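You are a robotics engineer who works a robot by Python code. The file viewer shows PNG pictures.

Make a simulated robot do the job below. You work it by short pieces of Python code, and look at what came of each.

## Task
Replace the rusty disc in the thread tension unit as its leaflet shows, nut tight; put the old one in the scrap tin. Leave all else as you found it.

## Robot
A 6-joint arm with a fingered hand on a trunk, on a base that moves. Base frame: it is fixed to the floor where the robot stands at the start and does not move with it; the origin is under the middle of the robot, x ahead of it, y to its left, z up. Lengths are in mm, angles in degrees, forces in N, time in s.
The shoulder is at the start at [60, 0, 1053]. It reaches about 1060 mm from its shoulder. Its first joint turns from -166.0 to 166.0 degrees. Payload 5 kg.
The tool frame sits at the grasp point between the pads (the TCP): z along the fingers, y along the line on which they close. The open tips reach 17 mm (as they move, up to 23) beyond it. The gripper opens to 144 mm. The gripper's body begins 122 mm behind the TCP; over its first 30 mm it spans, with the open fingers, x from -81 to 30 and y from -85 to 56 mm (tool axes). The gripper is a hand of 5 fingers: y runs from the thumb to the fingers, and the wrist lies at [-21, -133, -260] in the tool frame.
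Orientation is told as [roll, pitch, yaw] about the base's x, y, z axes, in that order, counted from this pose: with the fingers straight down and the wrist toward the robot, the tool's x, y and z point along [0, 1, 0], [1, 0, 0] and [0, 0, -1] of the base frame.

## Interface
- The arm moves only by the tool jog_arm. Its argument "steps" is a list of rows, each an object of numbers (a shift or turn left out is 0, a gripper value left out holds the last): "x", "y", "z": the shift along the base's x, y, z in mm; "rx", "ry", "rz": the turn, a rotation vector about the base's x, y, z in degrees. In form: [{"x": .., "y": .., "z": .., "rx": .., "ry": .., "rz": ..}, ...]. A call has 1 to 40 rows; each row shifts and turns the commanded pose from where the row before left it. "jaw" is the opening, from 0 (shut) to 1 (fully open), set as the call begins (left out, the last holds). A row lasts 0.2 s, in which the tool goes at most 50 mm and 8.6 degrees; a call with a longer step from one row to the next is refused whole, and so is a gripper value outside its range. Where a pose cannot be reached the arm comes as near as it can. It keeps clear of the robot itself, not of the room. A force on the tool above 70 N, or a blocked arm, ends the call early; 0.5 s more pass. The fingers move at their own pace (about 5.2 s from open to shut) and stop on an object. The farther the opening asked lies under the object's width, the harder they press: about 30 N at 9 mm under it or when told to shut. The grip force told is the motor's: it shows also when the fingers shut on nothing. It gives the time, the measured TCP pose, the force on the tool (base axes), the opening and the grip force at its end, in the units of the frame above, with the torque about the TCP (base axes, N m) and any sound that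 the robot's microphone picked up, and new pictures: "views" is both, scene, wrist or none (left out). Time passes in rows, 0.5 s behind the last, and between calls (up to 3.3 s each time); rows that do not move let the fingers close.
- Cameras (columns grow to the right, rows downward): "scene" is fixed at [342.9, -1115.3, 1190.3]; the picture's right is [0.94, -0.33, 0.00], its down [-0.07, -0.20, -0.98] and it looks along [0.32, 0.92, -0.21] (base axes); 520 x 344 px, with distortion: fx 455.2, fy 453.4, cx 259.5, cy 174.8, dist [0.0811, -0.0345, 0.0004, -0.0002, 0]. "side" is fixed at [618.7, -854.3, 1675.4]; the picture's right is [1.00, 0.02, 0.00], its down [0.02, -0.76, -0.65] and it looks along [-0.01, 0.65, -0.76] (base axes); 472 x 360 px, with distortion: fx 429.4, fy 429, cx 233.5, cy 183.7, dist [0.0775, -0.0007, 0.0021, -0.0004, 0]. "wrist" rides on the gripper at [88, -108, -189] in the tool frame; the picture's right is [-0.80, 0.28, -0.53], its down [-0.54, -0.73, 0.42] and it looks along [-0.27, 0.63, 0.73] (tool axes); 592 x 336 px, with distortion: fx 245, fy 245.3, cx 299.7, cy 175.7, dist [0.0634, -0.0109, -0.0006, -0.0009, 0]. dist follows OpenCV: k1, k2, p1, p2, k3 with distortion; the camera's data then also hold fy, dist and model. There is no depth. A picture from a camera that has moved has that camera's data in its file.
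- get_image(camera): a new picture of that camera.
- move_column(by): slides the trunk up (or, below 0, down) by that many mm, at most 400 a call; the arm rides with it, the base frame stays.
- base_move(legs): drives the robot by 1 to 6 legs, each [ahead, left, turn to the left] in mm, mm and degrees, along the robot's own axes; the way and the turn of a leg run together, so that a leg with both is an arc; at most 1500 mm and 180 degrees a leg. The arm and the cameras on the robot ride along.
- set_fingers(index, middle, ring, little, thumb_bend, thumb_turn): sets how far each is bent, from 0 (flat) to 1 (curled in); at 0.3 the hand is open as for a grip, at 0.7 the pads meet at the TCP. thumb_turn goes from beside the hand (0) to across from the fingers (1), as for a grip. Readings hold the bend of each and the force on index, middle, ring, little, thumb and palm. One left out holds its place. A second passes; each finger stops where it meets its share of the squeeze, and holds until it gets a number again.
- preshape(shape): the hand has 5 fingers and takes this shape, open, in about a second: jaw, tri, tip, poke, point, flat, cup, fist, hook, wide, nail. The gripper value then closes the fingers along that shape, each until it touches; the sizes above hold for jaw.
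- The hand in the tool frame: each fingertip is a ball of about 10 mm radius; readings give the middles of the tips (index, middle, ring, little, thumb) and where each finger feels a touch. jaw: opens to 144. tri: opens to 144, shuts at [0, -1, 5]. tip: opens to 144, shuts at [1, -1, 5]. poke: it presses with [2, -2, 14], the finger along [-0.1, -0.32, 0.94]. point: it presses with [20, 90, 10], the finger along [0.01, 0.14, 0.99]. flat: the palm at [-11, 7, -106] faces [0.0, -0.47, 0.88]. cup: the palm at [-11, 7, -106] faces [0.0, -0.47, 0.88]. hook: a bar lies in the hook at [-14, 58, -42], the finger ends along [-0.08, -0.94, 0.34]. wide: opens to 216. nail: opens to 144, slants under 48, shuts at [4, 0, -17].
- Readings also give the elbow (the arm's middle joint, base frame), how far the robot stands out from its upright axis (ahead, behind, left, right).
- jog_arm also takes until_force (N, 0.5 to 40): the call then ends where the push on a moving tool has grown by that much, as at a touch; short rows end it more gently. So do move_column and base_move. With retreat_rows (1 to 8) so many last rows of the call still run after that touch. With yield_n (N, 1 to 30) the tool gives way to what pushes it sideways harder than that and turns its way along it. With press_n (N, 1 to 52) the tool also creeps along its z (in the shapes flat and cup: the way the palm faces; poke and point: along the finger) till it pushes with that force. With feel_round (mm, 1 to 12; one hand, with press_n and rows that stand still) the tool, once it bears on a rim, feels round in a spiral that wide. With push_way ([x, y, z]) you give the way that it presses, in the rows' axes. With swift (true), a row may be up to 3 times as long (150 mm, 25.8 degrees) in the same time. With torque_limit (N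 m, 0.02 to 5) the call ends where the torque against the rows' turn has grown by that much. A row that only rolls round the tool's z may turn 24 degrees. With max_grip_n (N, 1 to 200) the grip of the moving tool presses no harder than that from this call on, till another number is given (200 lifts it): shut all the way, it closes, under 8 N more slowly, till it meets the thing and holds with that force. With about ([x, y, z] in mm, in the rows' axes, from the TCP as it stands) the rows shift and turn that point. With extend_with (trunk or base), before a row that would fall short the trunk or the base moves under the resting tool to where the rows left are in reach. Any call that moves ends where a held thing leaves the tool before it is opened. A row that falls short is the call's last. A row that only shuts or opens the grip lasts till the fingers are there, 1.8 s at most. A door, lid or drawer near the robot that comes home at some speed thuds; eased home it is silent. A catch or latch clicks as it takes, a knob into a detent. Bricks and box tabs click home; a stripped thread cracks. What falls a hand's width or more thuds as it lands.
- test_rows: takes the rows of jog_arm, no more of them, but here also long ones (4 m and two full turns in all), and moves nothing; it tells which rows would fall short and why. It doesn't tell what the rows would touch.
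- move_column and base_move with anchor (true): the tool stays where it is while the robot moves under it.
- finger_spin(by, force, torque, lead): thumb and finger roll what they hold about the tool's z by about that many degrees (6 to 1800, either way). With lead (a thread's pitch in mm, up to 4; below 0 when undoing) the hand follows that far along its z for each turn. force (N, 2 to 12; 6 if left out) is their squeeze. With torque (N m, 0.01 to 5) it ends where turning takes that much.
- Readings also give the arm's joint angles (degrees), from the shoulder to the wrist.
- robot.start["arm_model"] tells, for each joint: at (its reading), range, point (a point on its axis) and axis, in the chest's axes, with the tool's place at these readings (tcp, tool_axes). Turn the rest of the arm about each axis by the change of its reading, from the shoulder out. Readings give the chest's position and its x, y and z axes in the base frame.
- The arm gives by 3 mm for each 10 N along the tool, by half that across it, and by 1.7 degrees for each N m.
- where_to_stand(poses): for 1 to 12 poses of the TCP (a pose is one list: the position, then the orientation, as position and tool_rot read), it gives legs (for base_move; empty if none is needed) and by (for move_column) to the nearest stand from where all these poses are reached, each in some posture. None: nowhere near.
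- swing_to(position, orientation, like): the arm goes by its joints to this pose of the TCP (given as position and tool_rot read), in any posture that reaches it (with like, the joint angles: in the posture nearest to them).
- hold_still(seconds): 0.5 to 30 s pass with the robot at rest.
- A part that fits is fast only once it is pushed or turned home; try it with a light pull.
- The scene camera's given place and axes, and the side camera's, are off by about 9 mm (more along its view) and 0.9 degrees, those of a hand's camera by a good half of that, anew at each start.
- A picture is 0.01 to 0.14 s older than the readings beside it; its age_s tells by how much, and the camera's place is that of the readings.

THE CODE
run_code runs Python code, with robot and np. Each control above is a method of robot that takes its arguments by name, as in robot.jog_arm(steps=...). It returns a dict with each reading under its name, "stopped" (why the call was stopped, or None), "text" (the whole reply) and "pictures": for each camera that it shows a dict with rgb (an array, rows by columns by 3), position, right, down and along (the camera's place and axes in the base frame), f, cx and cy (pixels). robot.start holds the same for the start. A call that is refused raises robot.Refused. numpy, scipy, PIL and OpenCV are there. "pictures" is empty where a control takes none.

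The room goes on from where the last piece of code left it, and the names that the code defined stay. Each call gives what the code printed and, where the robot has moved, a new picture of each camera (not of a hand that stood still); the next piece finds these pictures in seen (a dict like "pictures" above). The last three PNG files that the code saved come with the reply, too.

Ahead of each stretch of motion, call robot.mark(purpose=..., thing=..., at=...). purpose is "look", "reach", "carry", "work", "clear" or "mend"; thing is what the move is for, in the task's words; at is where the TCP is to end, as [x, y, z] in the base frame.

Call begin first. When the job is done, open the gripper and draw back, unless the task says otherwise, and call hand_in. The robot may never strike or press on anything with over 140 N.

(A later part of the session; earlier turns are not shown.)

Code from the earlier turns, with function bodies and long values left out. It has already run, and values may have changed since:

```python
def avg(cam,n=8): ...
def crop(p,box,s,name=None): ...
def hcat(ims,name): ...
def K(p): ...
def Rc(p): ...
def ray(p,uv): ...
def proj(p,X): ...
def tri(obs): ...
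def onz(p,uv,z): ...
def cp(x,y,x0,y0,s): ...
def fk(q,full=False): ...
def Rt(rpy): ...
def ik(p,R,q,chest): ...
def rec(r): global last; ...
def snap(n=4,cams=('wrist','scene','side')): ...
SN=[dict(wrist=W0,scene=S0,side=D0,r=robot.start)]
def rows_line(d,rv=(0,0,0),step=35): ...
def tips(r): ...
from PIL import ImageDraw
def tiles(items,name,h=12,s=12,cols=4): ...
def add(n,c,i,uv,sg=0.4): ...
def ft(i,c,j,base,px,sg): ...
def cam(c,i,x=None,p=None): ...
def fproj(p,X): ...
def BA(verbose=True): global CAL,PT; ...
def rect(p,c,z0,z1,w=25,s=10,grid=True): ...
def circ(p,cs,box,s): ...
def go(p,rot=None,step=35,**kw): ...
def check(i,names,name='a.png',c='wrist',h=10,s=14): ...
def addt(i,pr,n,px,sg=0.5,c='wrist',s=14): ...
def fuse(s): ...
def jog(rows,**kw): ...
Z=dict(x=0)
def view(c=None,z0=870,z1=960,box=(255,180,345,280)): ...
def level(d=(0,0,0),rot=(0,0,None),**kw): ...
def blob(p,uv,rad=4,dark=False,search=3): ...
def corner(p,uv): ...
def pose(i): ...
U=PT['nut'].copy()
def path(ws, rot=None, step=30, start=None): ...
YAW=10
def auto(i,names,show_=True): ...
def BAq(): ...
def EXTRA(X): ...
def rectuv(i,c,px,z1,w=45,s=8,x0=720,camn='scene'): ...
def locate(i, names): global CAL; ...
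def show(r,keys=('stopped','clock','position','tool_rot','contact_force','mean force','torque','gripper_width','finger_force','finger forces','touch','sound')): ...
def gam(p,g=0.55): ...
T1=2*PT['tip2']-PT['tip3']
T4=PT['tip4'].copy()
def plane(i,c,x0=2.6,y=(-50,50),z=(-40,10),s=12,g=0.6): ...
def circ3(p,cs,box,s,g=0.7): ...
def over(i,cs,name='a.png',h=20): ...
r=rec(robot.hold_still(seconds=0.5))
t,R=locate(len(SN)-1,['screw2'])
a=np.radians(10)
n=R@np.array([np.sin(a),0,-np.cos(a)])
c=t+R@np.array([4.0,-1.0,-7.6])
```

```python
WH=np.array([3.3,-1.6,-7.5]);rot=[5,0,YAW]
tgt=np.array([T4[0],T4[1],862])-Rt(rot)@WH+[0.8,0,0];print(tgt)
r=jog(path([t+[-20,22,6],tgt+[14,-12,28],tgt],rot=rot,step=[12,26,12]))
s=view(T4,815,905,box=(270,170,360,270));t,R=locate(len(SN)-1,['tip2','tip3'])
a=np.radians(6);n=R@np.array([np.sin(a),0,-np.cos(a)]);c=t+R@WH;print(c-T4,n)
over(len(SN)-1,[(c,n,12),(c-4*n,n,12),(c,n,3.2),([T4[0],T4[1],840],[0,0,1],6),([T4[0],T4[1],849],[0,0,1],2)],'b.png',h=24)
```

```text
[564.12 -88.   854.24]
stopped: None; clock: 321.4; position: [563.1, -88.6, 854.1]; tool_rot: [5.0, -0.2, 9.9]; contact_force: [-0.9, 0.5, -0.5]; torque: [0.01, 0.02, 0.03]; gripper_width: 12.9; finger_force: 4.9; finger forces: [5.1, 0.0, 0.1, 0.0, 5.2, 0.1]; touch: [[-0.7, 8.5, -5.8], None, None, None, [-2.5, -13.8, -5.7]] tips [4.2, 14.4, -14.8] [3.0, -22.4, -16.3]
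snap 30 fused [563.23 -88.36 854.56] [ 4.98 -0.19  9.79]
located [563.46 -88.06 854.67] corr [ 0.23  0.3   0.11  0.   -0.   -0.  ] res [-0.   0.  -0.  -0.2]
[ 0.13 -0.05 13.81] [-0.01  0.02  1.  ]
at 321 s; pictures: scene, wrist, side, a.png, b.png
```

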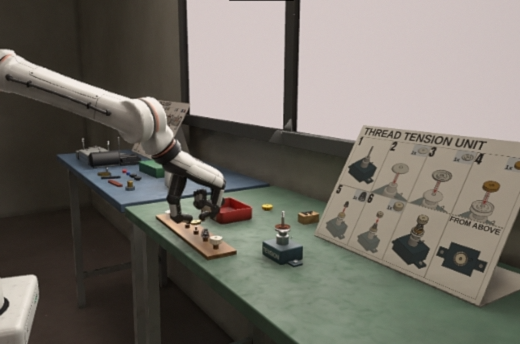

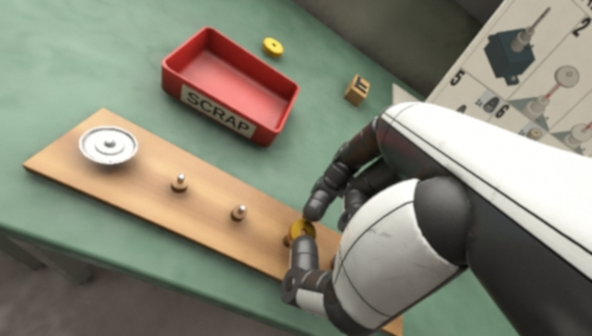

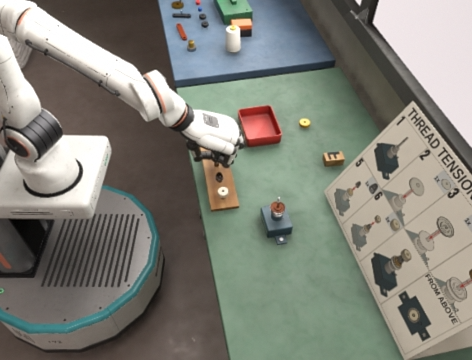

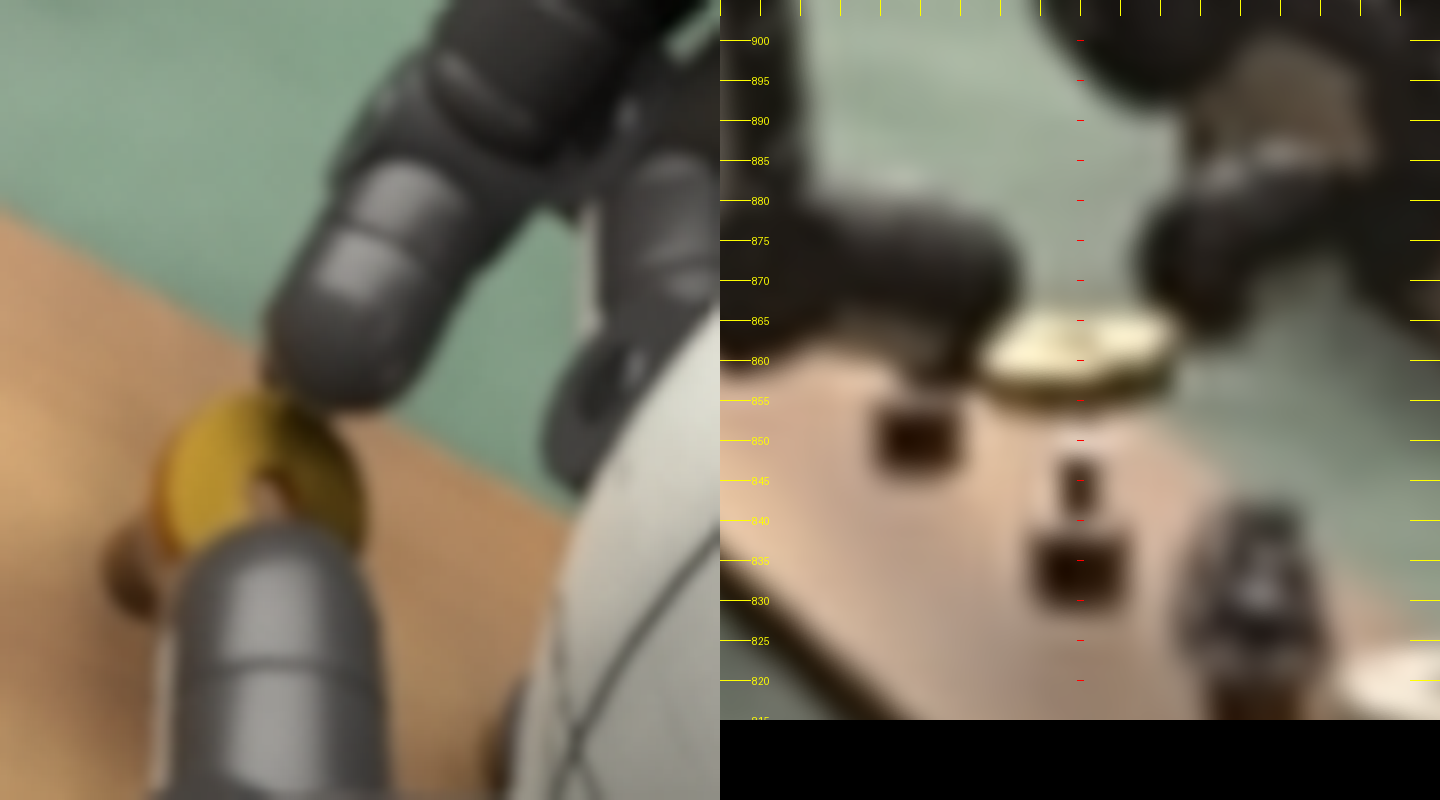

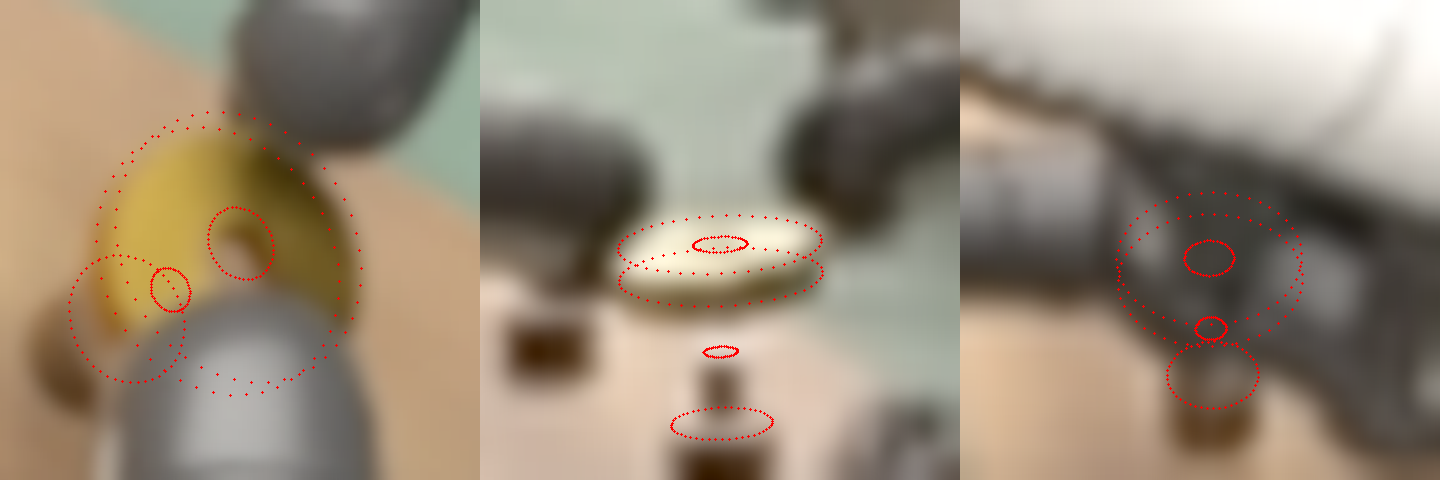

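```python
def shift(i,c,dw,ds):
    pw,ps=cam('wrist',i),cam('scene',i)
    X,e=tri([(pw,fproj(pw,c)[0]+dw),(ps,fproj(ps,c)[0]+ds)]);print('centre',X,e);return X
X=shift(30,c,(-0.7,1.4),(-0.3,0.35));d=T4-X;print(d)
d=np.clip(d,-1.5,1.5)
r=jog([dict(x=d[0]*0.6,y=d[1]*0.6,z=-2),dict(z=-2)]+[dict(z=-1.5)]*12,until_force=3)
s=view(T4,815,905,box=(270,170,360,270));t,R=locate(len(SN)-1,['tip2','tip3'])
```

```text
centre [560.5  -86.   861.66] [array([ 0.1, -0.1]), array([-0.,  0.])]
[  0.78   0.32 -13.04]
stopped: stopped in row 14: the force on the tool changed by as much as was asked; the commanded pose now lies on the row's line, as far along as the tool got; clock: 324.6; position: [564.3, -87.4, 836.6]; tool_rot: [5.0, -0.1, 9.9]; contact_force: [0.9, 0.7, -0.1]; torque: [-0.03, -0.02, -0.01]; gripper_width: 13.3; finger_force: 4.9; finger forces: [5.1, 0.0, 0.0, 0.1, 5.3, 0.0]; touch: [[0.8, 9.7, -6.7], None, None, None, [-1.4, -13.5, -6.4]] tips [4.2, 14.4, -14.8] [3.0, -22.4, -16.3]
snap 31 fused [564.07 -87.53 836.86] [ 4.98 -0.14  9.82]
located [564.53 -87.26 837.01] corr [ 0.46  0.27  0.16  0.    0.   -0.01] res [ 0.1  0.  -0.1 -0.2]
at 325 s; pictures: scene, wrist, side, a.png
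```

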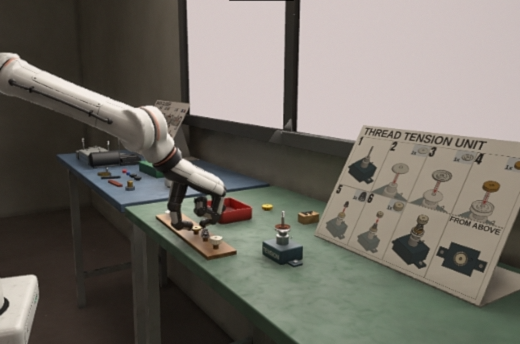

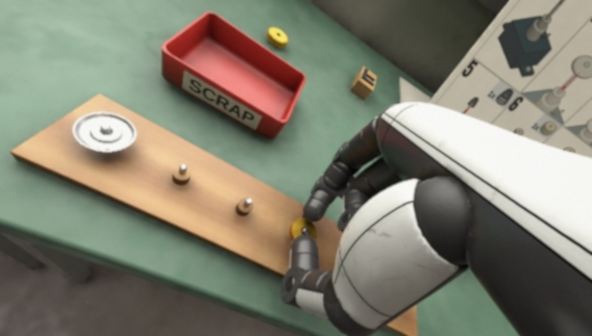

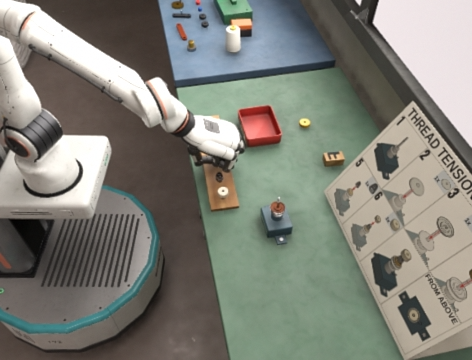

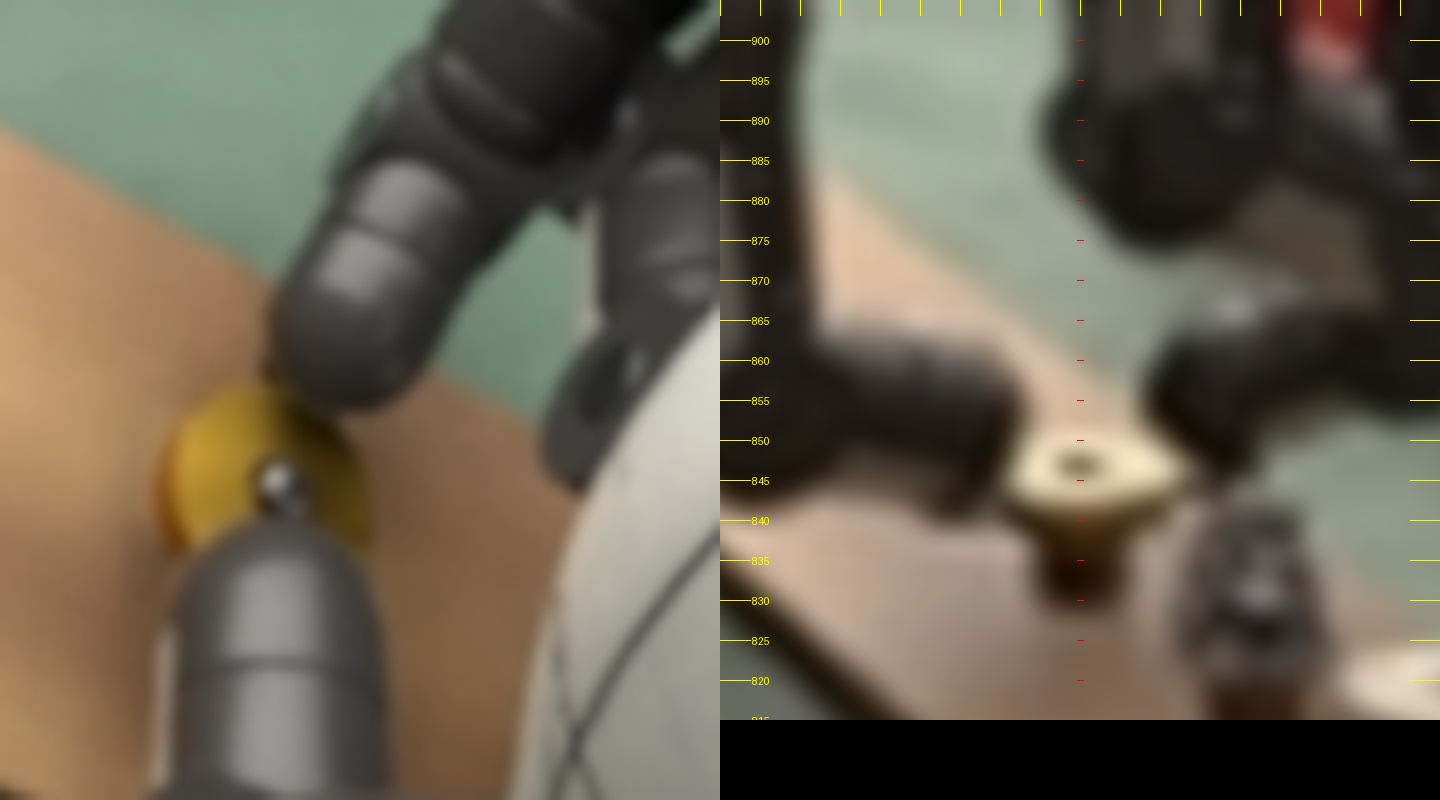

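```python
WSH_PARK=t.copy()
robot.mark(purpose='clear',thing='brass washer',at=list(t+[0,0,30]))
r=jog([Z,Z],jaw=0.27)
Rn=Rt([0,0,YAW]);NP=np.array([3.3,-1.0,-6.5])
tg=np.array([U[0],U[1],886.5])-Rn@NP
robot.mark(purpose='reach',thing='rusty disc',at=list(tg))
r=jog(path([t+[0,0,35],[630,-170,930],[700,-257,940],[tg[0],tg[1],930],[tg[0],tg[1],895]],rot=[0,0,YAW],step=[15,30,30,12,12]))
s=view(box=(260,180,350,280));t,R=locate(len(SN)-1,['screw2'])
i=len(SN)-1
hcat([crop(gam(cam('wrist',i)),(268,210,318,256),14),rect(gam(cam('scene',29)),U,865,905,w=22,s=16)],'b.png')
hcat([crop(cam('wrist',31),(65,105,145,165),9),rect(cam('scene',0),T1,825,860,w=22,s=16)],'c.png')
```

```text
stopped: None; clock: 326.5; position: [564.3, -87.4, 836.7]; tool_rot: [5.0, -0.1, 9.9]; contact_force: [0.4, -0.2, 0.3]; mean force: [0.23, 0.22, 0.12]; torque: [0.02, -0.03, -0.01]; gripper_width: 39.3; finger_force: 0.0; finger forces: [0.0, 0.0, 0.0, 0.0, 0.1, 0.0] tips [2.9, 30.1, -15.4] [1.9, -30.7, -18.3]
stopped: None; clock: 331.3; position: [710.5, -268.4, 893.7]; tool_rot: [0.0, -0.2, 10.0]; contact_force: [-0.4, -0.1, 0.0]; torque: [-0.04, -0.01, 0.03]; gripper_width: 39.3; finger_force: 0.0; finger forces: [0.0, 0.0, 0.0, 0.0, 0.0, 0.0] tips [2.9, 30.1, -15.4] [1.9, -30.7, -18.3]
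snap 32 fused [ 710.25 -267.81  894.26] [ 0.08 -0.14  9.94]
located [ 710.66 -267.78  894.43] corr [ 0.4   0.03  0.17  0.   -0.01 -0.01] res [ 0.1 -0.2]
at 331 s; pictures: scene, wrist, side, a.png, b.png, c.png
```

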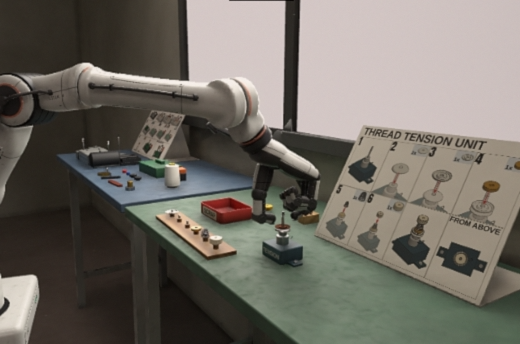

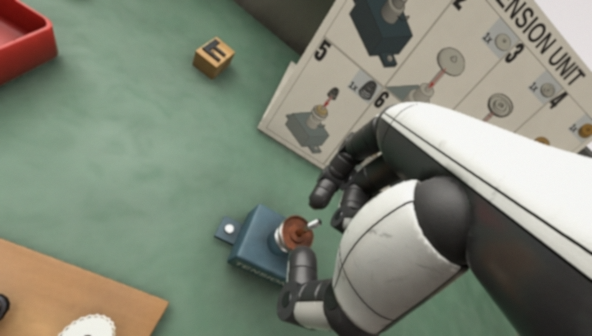

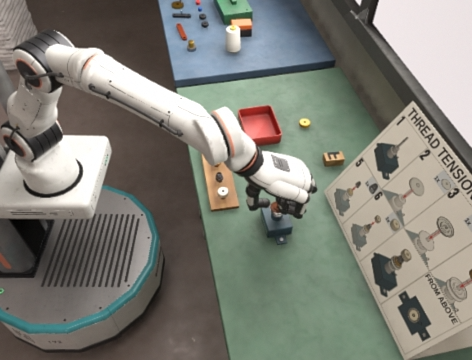

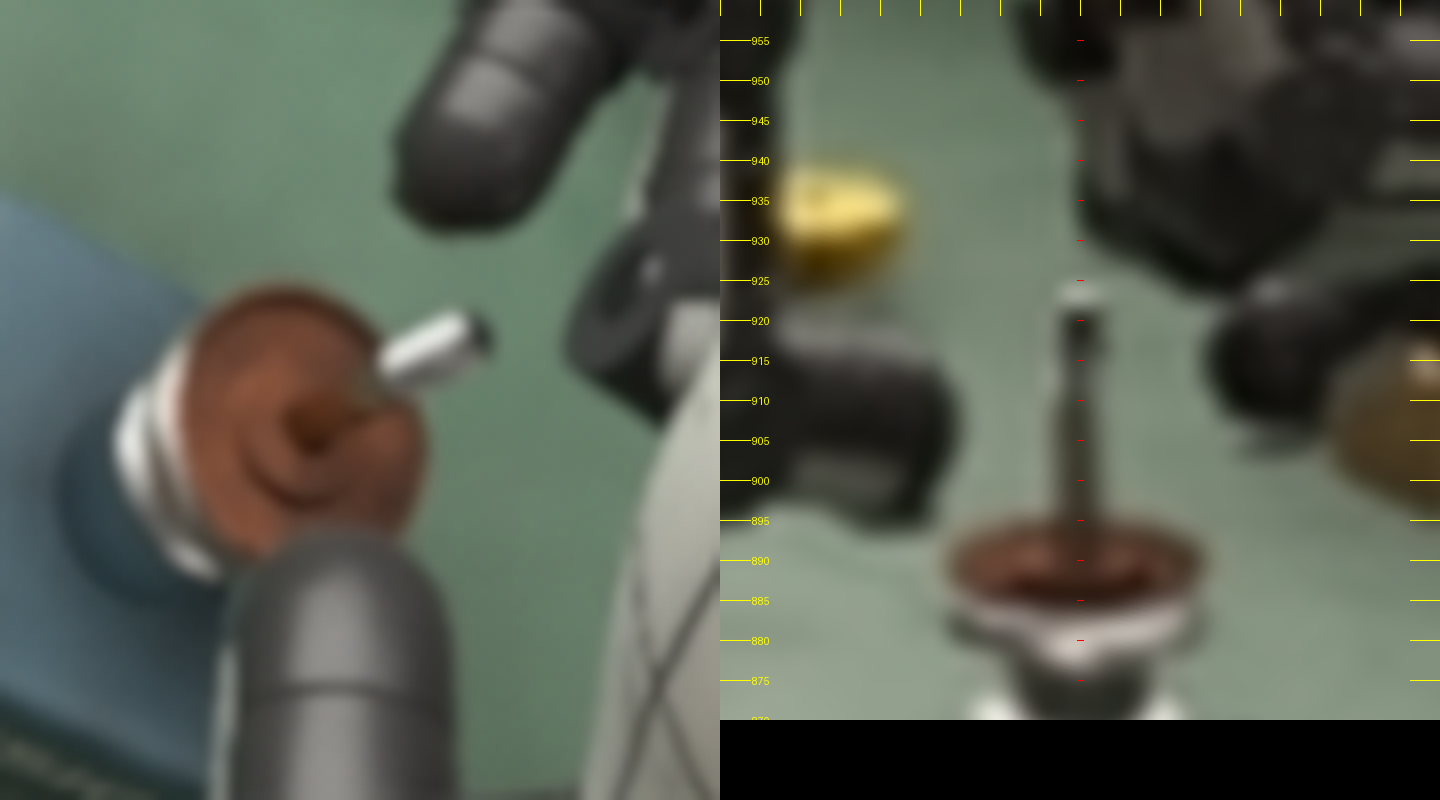

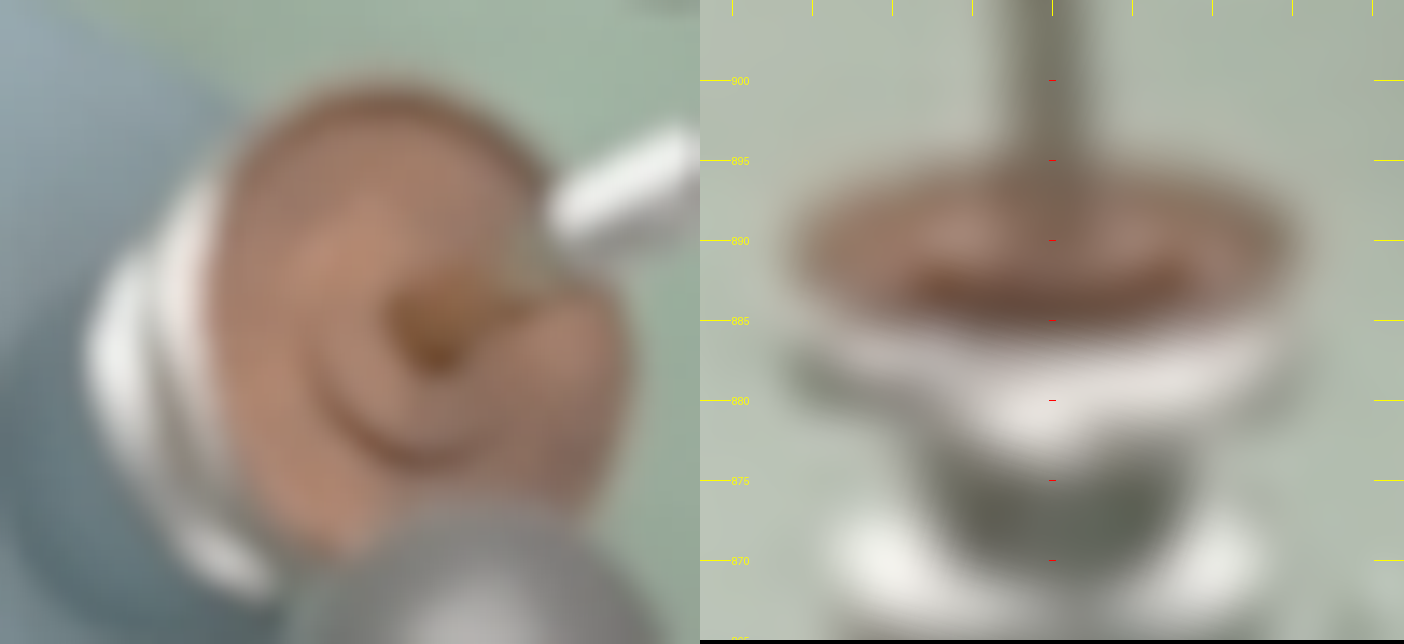

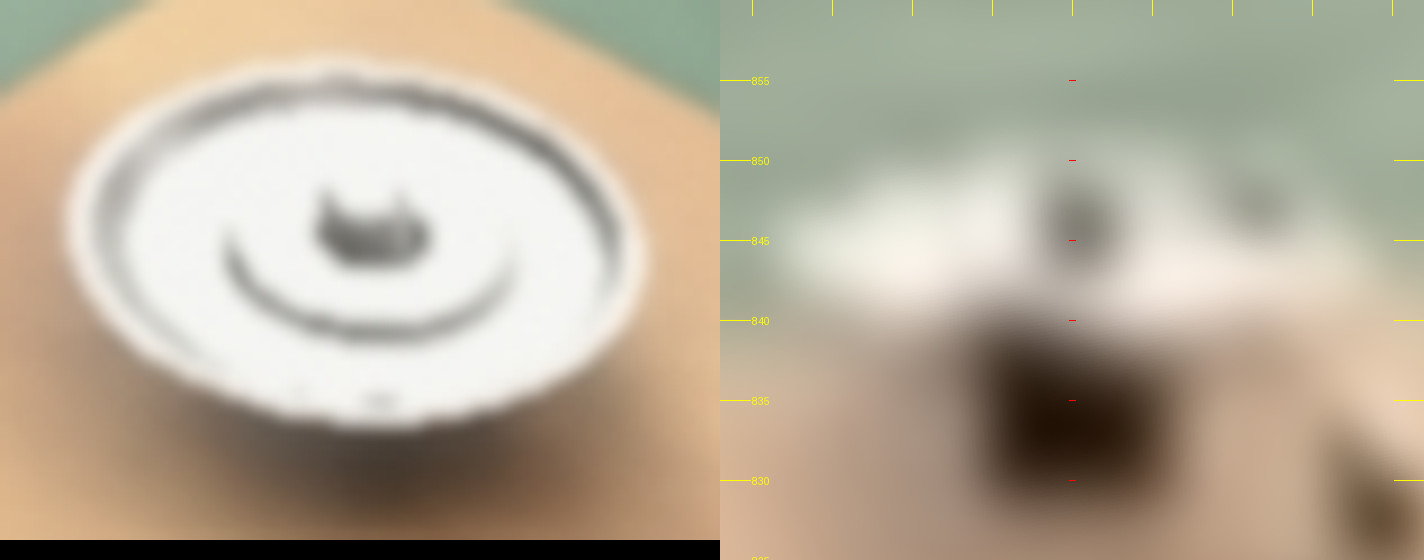

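```python
tg=np.array([U[0],U[1],887.2])-R@np.array([3.0,-0.9,-6.5]);d=tg-t;print(tg,d)
r=jog([dict(x=d[0],y=d[1],z=d[2]/4)]+[dict(z=d[2]/4)]*3,until_force=4)
if not r['stopped']: r=jog([Z]*5,jaw=0,max_grip_n=5)
s=view(box=(270,170,360,270));t,R=locate(len(SN)-1,['screw2'])
```

```text
[ 711.83 -267.54  880.7 ] [  1.17   0.24 -13.73]
stopped: None; clock: 332.5; position: [713.9, -268.0, 880.4]; tool_rot: [0.1, -0.2, 10.0]; contact_force: [0.6, 0.4, -0.9]; torque: [0.03, 0.03, 0.02]; gripper_width: 39.3; finger_force: 0.0; finger forces: [0.1, 0.1, 0.0, 0.1, 0.0, 0.0] tips [2.9, 30.1, -15.4] [1.9, -30.7, -18.3]
stopped: None; clock: 334.7; position: [714.0, -268.1, 880.8]; tool_rot: [0.0, -0.2, 10.0]; contact_force: [-0.3, 0.1, 0.9]; mean force: [-0.06, 0.06, 0.73]; torque: [0.01, 0.04, -0.02]; gripper_width: 23.1; finger_force: 5.1; finger forces: [5.1, 0.1, 0.0, 0.0, 5.4, 0.1]; touch: [[2.4, 14.2, -7.2], None, None, None, [2.5, -18.4, -6.7]] tips [3.7, 20.9, -15.0] [2.8, -24.9, -18.6]
snap 33 fused [ 713.07 -267.71  881.3 ] [ 0.1  -0.12  9.89]
located [ 713.32 -267.68  881.41] corr [ 0.26  0.04  0.11  0.   -0.   -0.  ] res [ 0.1 -0.1]
at 335 s; pictures: scene, wrist, side, a.png
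```

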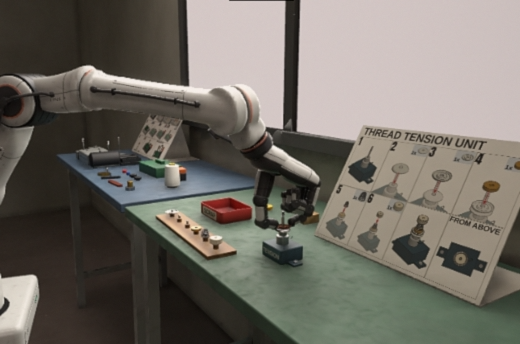

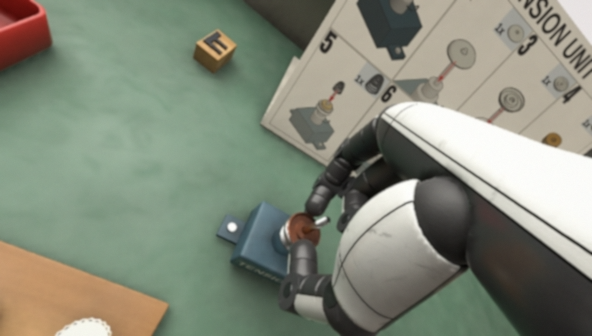

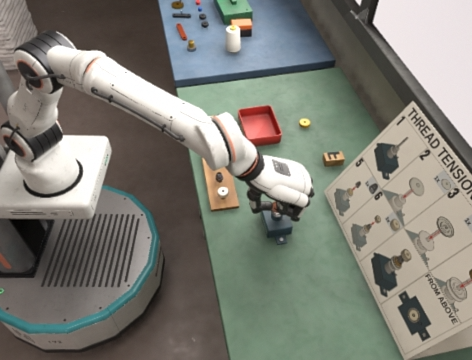

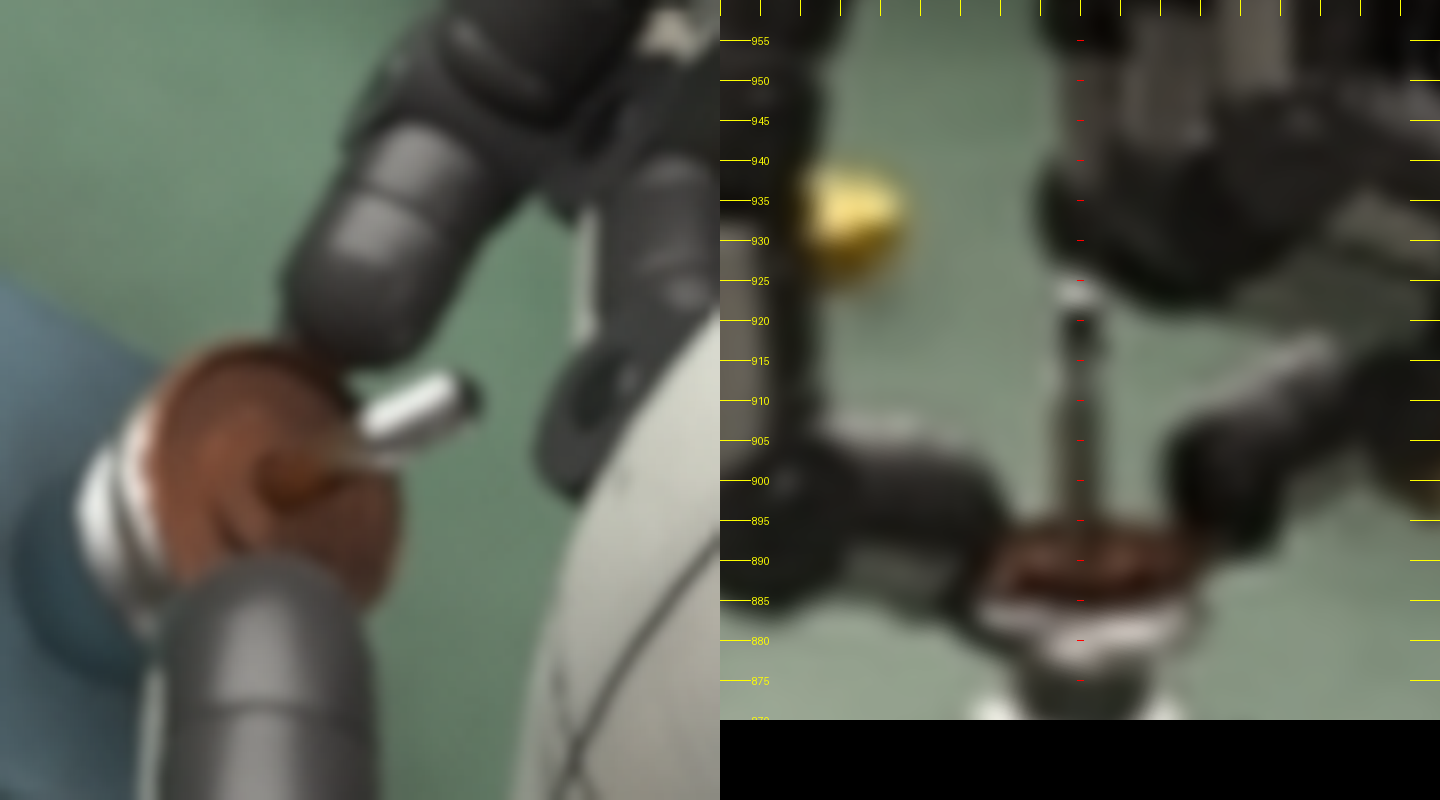

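```python
DISC_TCP=t.copy();DISC_off=R.T@(np.array([U[0],U[1],890])-t);print(DISC_off)
pD=cam('side',0);pW=cam('wrist',31)
cor=[tri([(pD,cp(a[0]-600,a[1],232,98,10)),(pW,b)]) for a,b in [((668,118),(163,47)),((978,74),(212,13)),((1098,362),(305,76)),((757,414),(281,120))]]
for c_ in cor: print(c_)
TIN=np.mean([c_[0] for c_ in cor],0);print(TIN)
robot.mark(purpose='carry',thing='rusty disc',at=[TIN[0],TIN[1],835])
r=jog([dict(x=-0.3,z=1.5),dict(z=2.5)]+[dict(z=4)]*6,until_force=4)
s=view(box=(260,175,350,275));t,R=locate(len(SN)-1,['screw2'])
```

```text
[ 3.4  -2.35 -8.59]
(array([616.9 , 110.26, 856.13]), [array([ 0.1, -0.2]), array([0.3, 0.9])])
(array([706.84, 129.52, 856.45]), [array([-0. ,  0.3]), array([-0.2, -0.9])])
(array([736.1 ,  11.01, 855.05]), [array([-0.1,  0.2]), array([-0. , -0.5])])
(array([643.56,  -6.99, 853.07]), [array([ 0.3, -0.5]), array([-0. ,  1.6])])
[675.85  60.95 855.18]
stopped: None; clock: 336.8; position: [713.0, -268.1, 908.8]; tool_rot: [0.0, -0.2, 10.0]; contact_force: [0.3, 0.0, 0.0]; torque: [-0.01, -0.02, 0.02]; gripper_width: 22.7; finger_force: 5.3; finger forces: [4.7, 0.0, 0.1, 0.1, 4.7, 0.0]; touch: [[0.4, 13.8, -6.7], None, None, None, [2.4, -18.6, -7.0]] tips [3.7, 20.9, -15.0] [3.1, -24.9, -17.5]
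snap 34 fused [ 712.38 -267.39  908.73] [ 0.04 -0.12  9.92]
located [ 712.56 -267.68  908.82] corr [ 0.18 -0.29  0.09 -0.01 -0.   -0.  ] res [0.2 0. ]
at 337 s; pictures: scene, wrist, side, a.png
```

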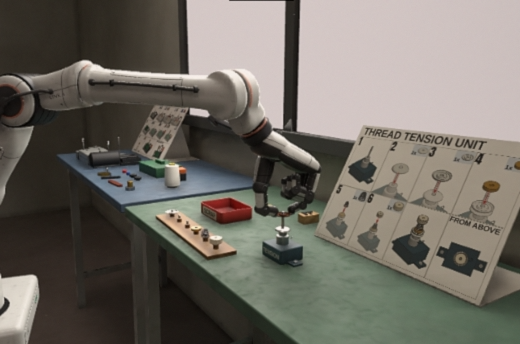

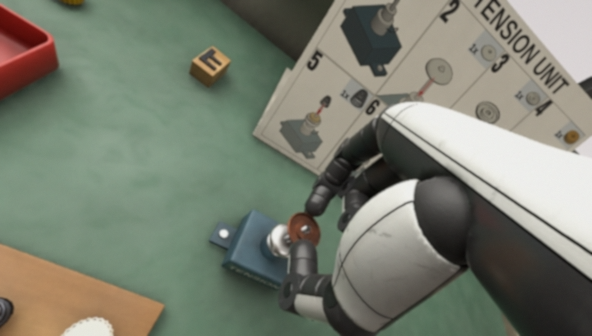

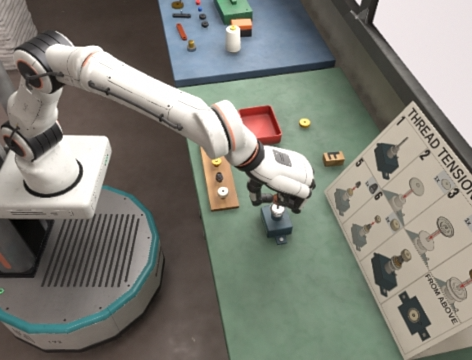

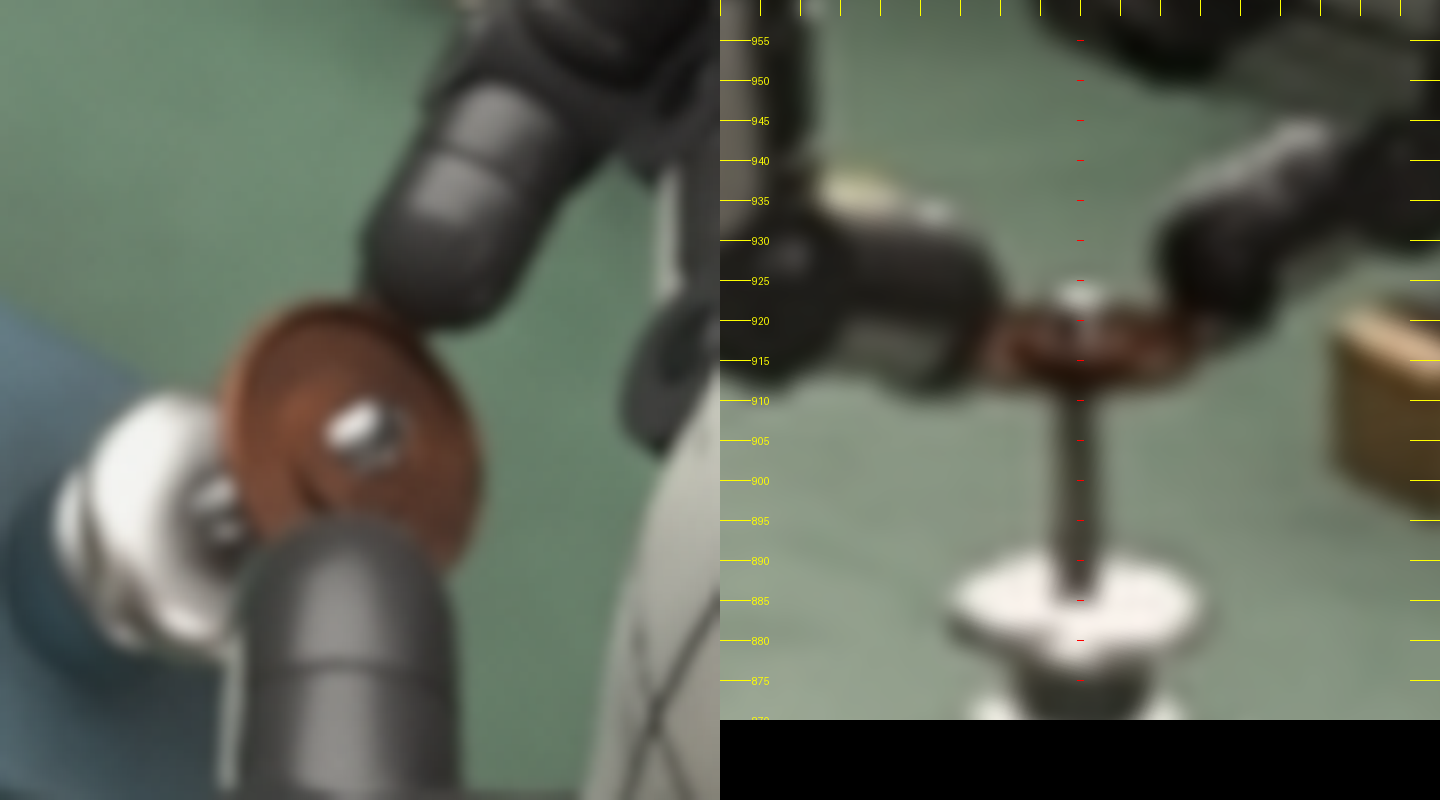

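```python
tgt=np.array([TIN[0]+2,TIN[1]-2,851])
robot.mark(purpose='carry',thing='rusty disc',at=list(tgt))
r=jog(path([t+[0,0,22],t+[-6,50,26],tgt+[3,-40,55],tgt+[0,0,16]],rot=[0,0,YAW],step=[5,25,32,20]))
if not r['stopped']: r=jog([dict(z=-4)]*4,until_force=3)
s=view(TIN,815,905,box=(260,175,350,275));t,R=pose(len(SN)-1)
```

```text
stopped: None; clock: 342.3; position: [677.6, 57.7, 867.8]; tool_rot: [-0.1, 0.0, 10.4]; contact_force: [-1.0, -0.2, 0.1]; torque: [0.01, -0.01, 0.02]; gripper_width: 22.6; finger_force: 4.8; finger forces: [4.4, 0.0, 0.0, 0.0, 4.3, 0.0]; touch: [[0.0, 13.7, -7.3], None, None, None, [0.8, -17.6, -5.4]] tips [3.5, 20.4, -16.1] [3.4, -25.9, -17.6]
stopped: None; clock: 343.5; position: [677.4, 58.6, 851.7]; tool_rot: [-0.1, 0.0, 10.4]; contact_force: [0.1, -0.7, -0.2]; torque: [0.0, -0.01, 0.0]; gripper_width: 22.6; finger_force: 5.4; finger forces: [4.5, 0.1, 0.0, 0.0, 4.5, 0.0]; touch: [[-0.1, 13.5, -7.7], None, None, None, [0.5, -18.3, -6.0]] tips [3.5, 20.4, -16.1] [3.4, -25.9, -17.6]
snap 35 fused [677.22  58.76 851.75] [-0.05  0.01 10.32]
at 344 s; pictures: scene, wrist, side, a.png
```

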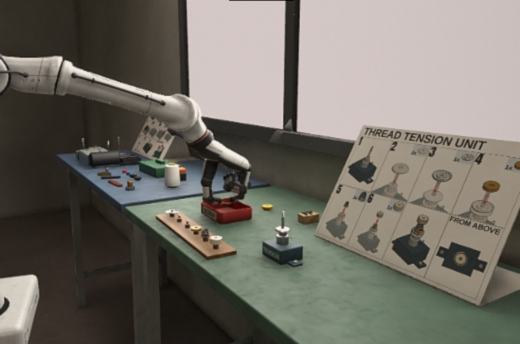

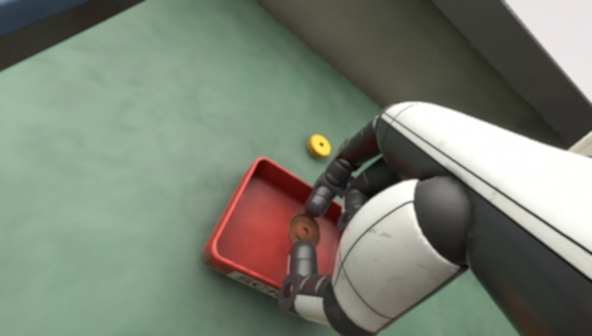

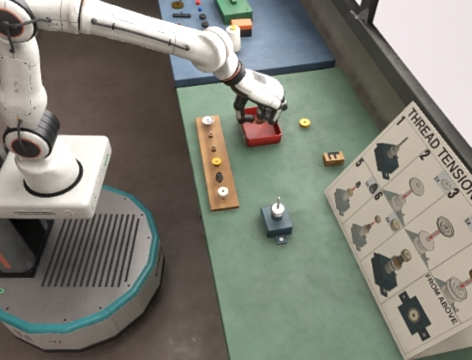

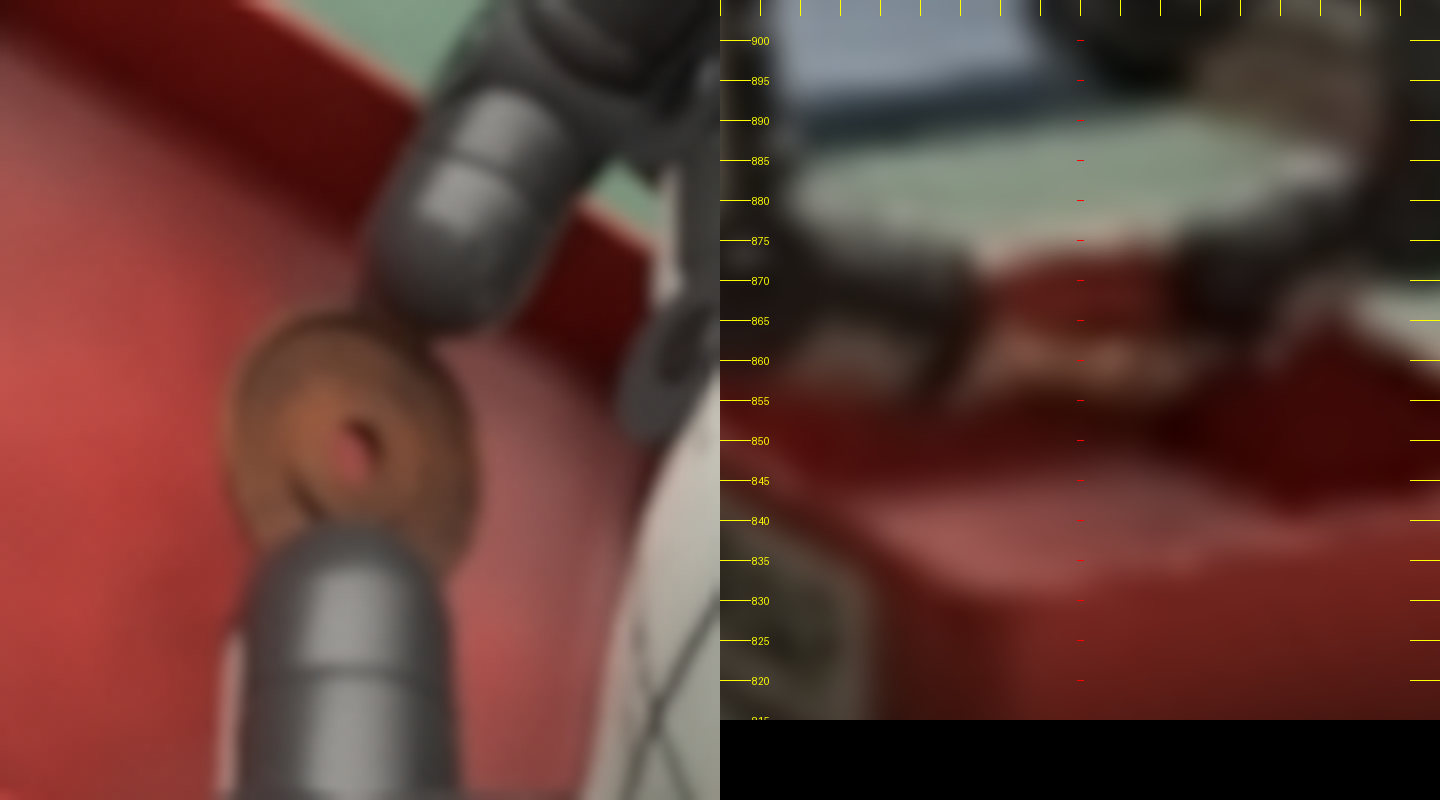

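```python
robot.mark(purpose='clear',thing='rusty disc',at=list(t+[0,0,20]))
r=jog([Z,Z],jaw=0.28)
tg=np.array([T1[0]-0.3,T1[1]-0.5,843])-Rn@np.array([2.2,-1.2,-6.7])
robot.mark(purpose='reach',thing='new disc',at=list(tg))
r=jog(path([t+[-8,1,20],tg+[25,-2,38],tg+[0.8,0,20]],rot=[0,0,YAW],step=[15,30,12]))
s=view(T1,815,905,box=(260,180,350,280));i=len(SN)-1;t,R=pose(i)
c=np.array([T1[0]-0.3,T1[1]-0.5,845]);n=[0,0,1]
cs=[(c,n,16.2),(c,n,3),([T1[0],T1[1],849],n,2)]
over(i,cs,'b.png',h=24);over(31,cs,'c.png',h=40)
```

```text
stopped: None; clock: 345.4; position: [677.4, 58.6, 851.9]; tool_rot: [-0.1, 0.0, 10.4]; contact_force: [0.5, 0.9, -1.3]; mean force: [0.03, -0.29, -0.05]; torque: [0.03, 0.0, 0.04]; gripper_width: 39.2; finger_force: 0.0; finger forces: [0.1, 0.0, 0.0, 0.0, 0.0, 0.0] tips [3.3, 30.0, -15.1] [3.7, -31.8, -16.8]
stopped: None; clock: 348.7; position: [531.1, 74.6, 855.1]; tool_rot: [0.3, 0.3, 9.8]; contact_force: [-0.2, 0.0, -0.6]; torque: [-0.01, -0.04, 0.04]; gripper_width: 39.3; finger_force: 0.1; finger forces: [0.0, 0.0, 0.0, 0.0, 0.0, 0.1] tips [3.3, 30.0, -15.1] [3.7, -31.8, -16.8]
snap 36 fused [531.45  74.8  855.32] [0.25 0.28 9.75]
at 349 s; pictures: scene, wrist, side, a.png, b.png, c.png
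```

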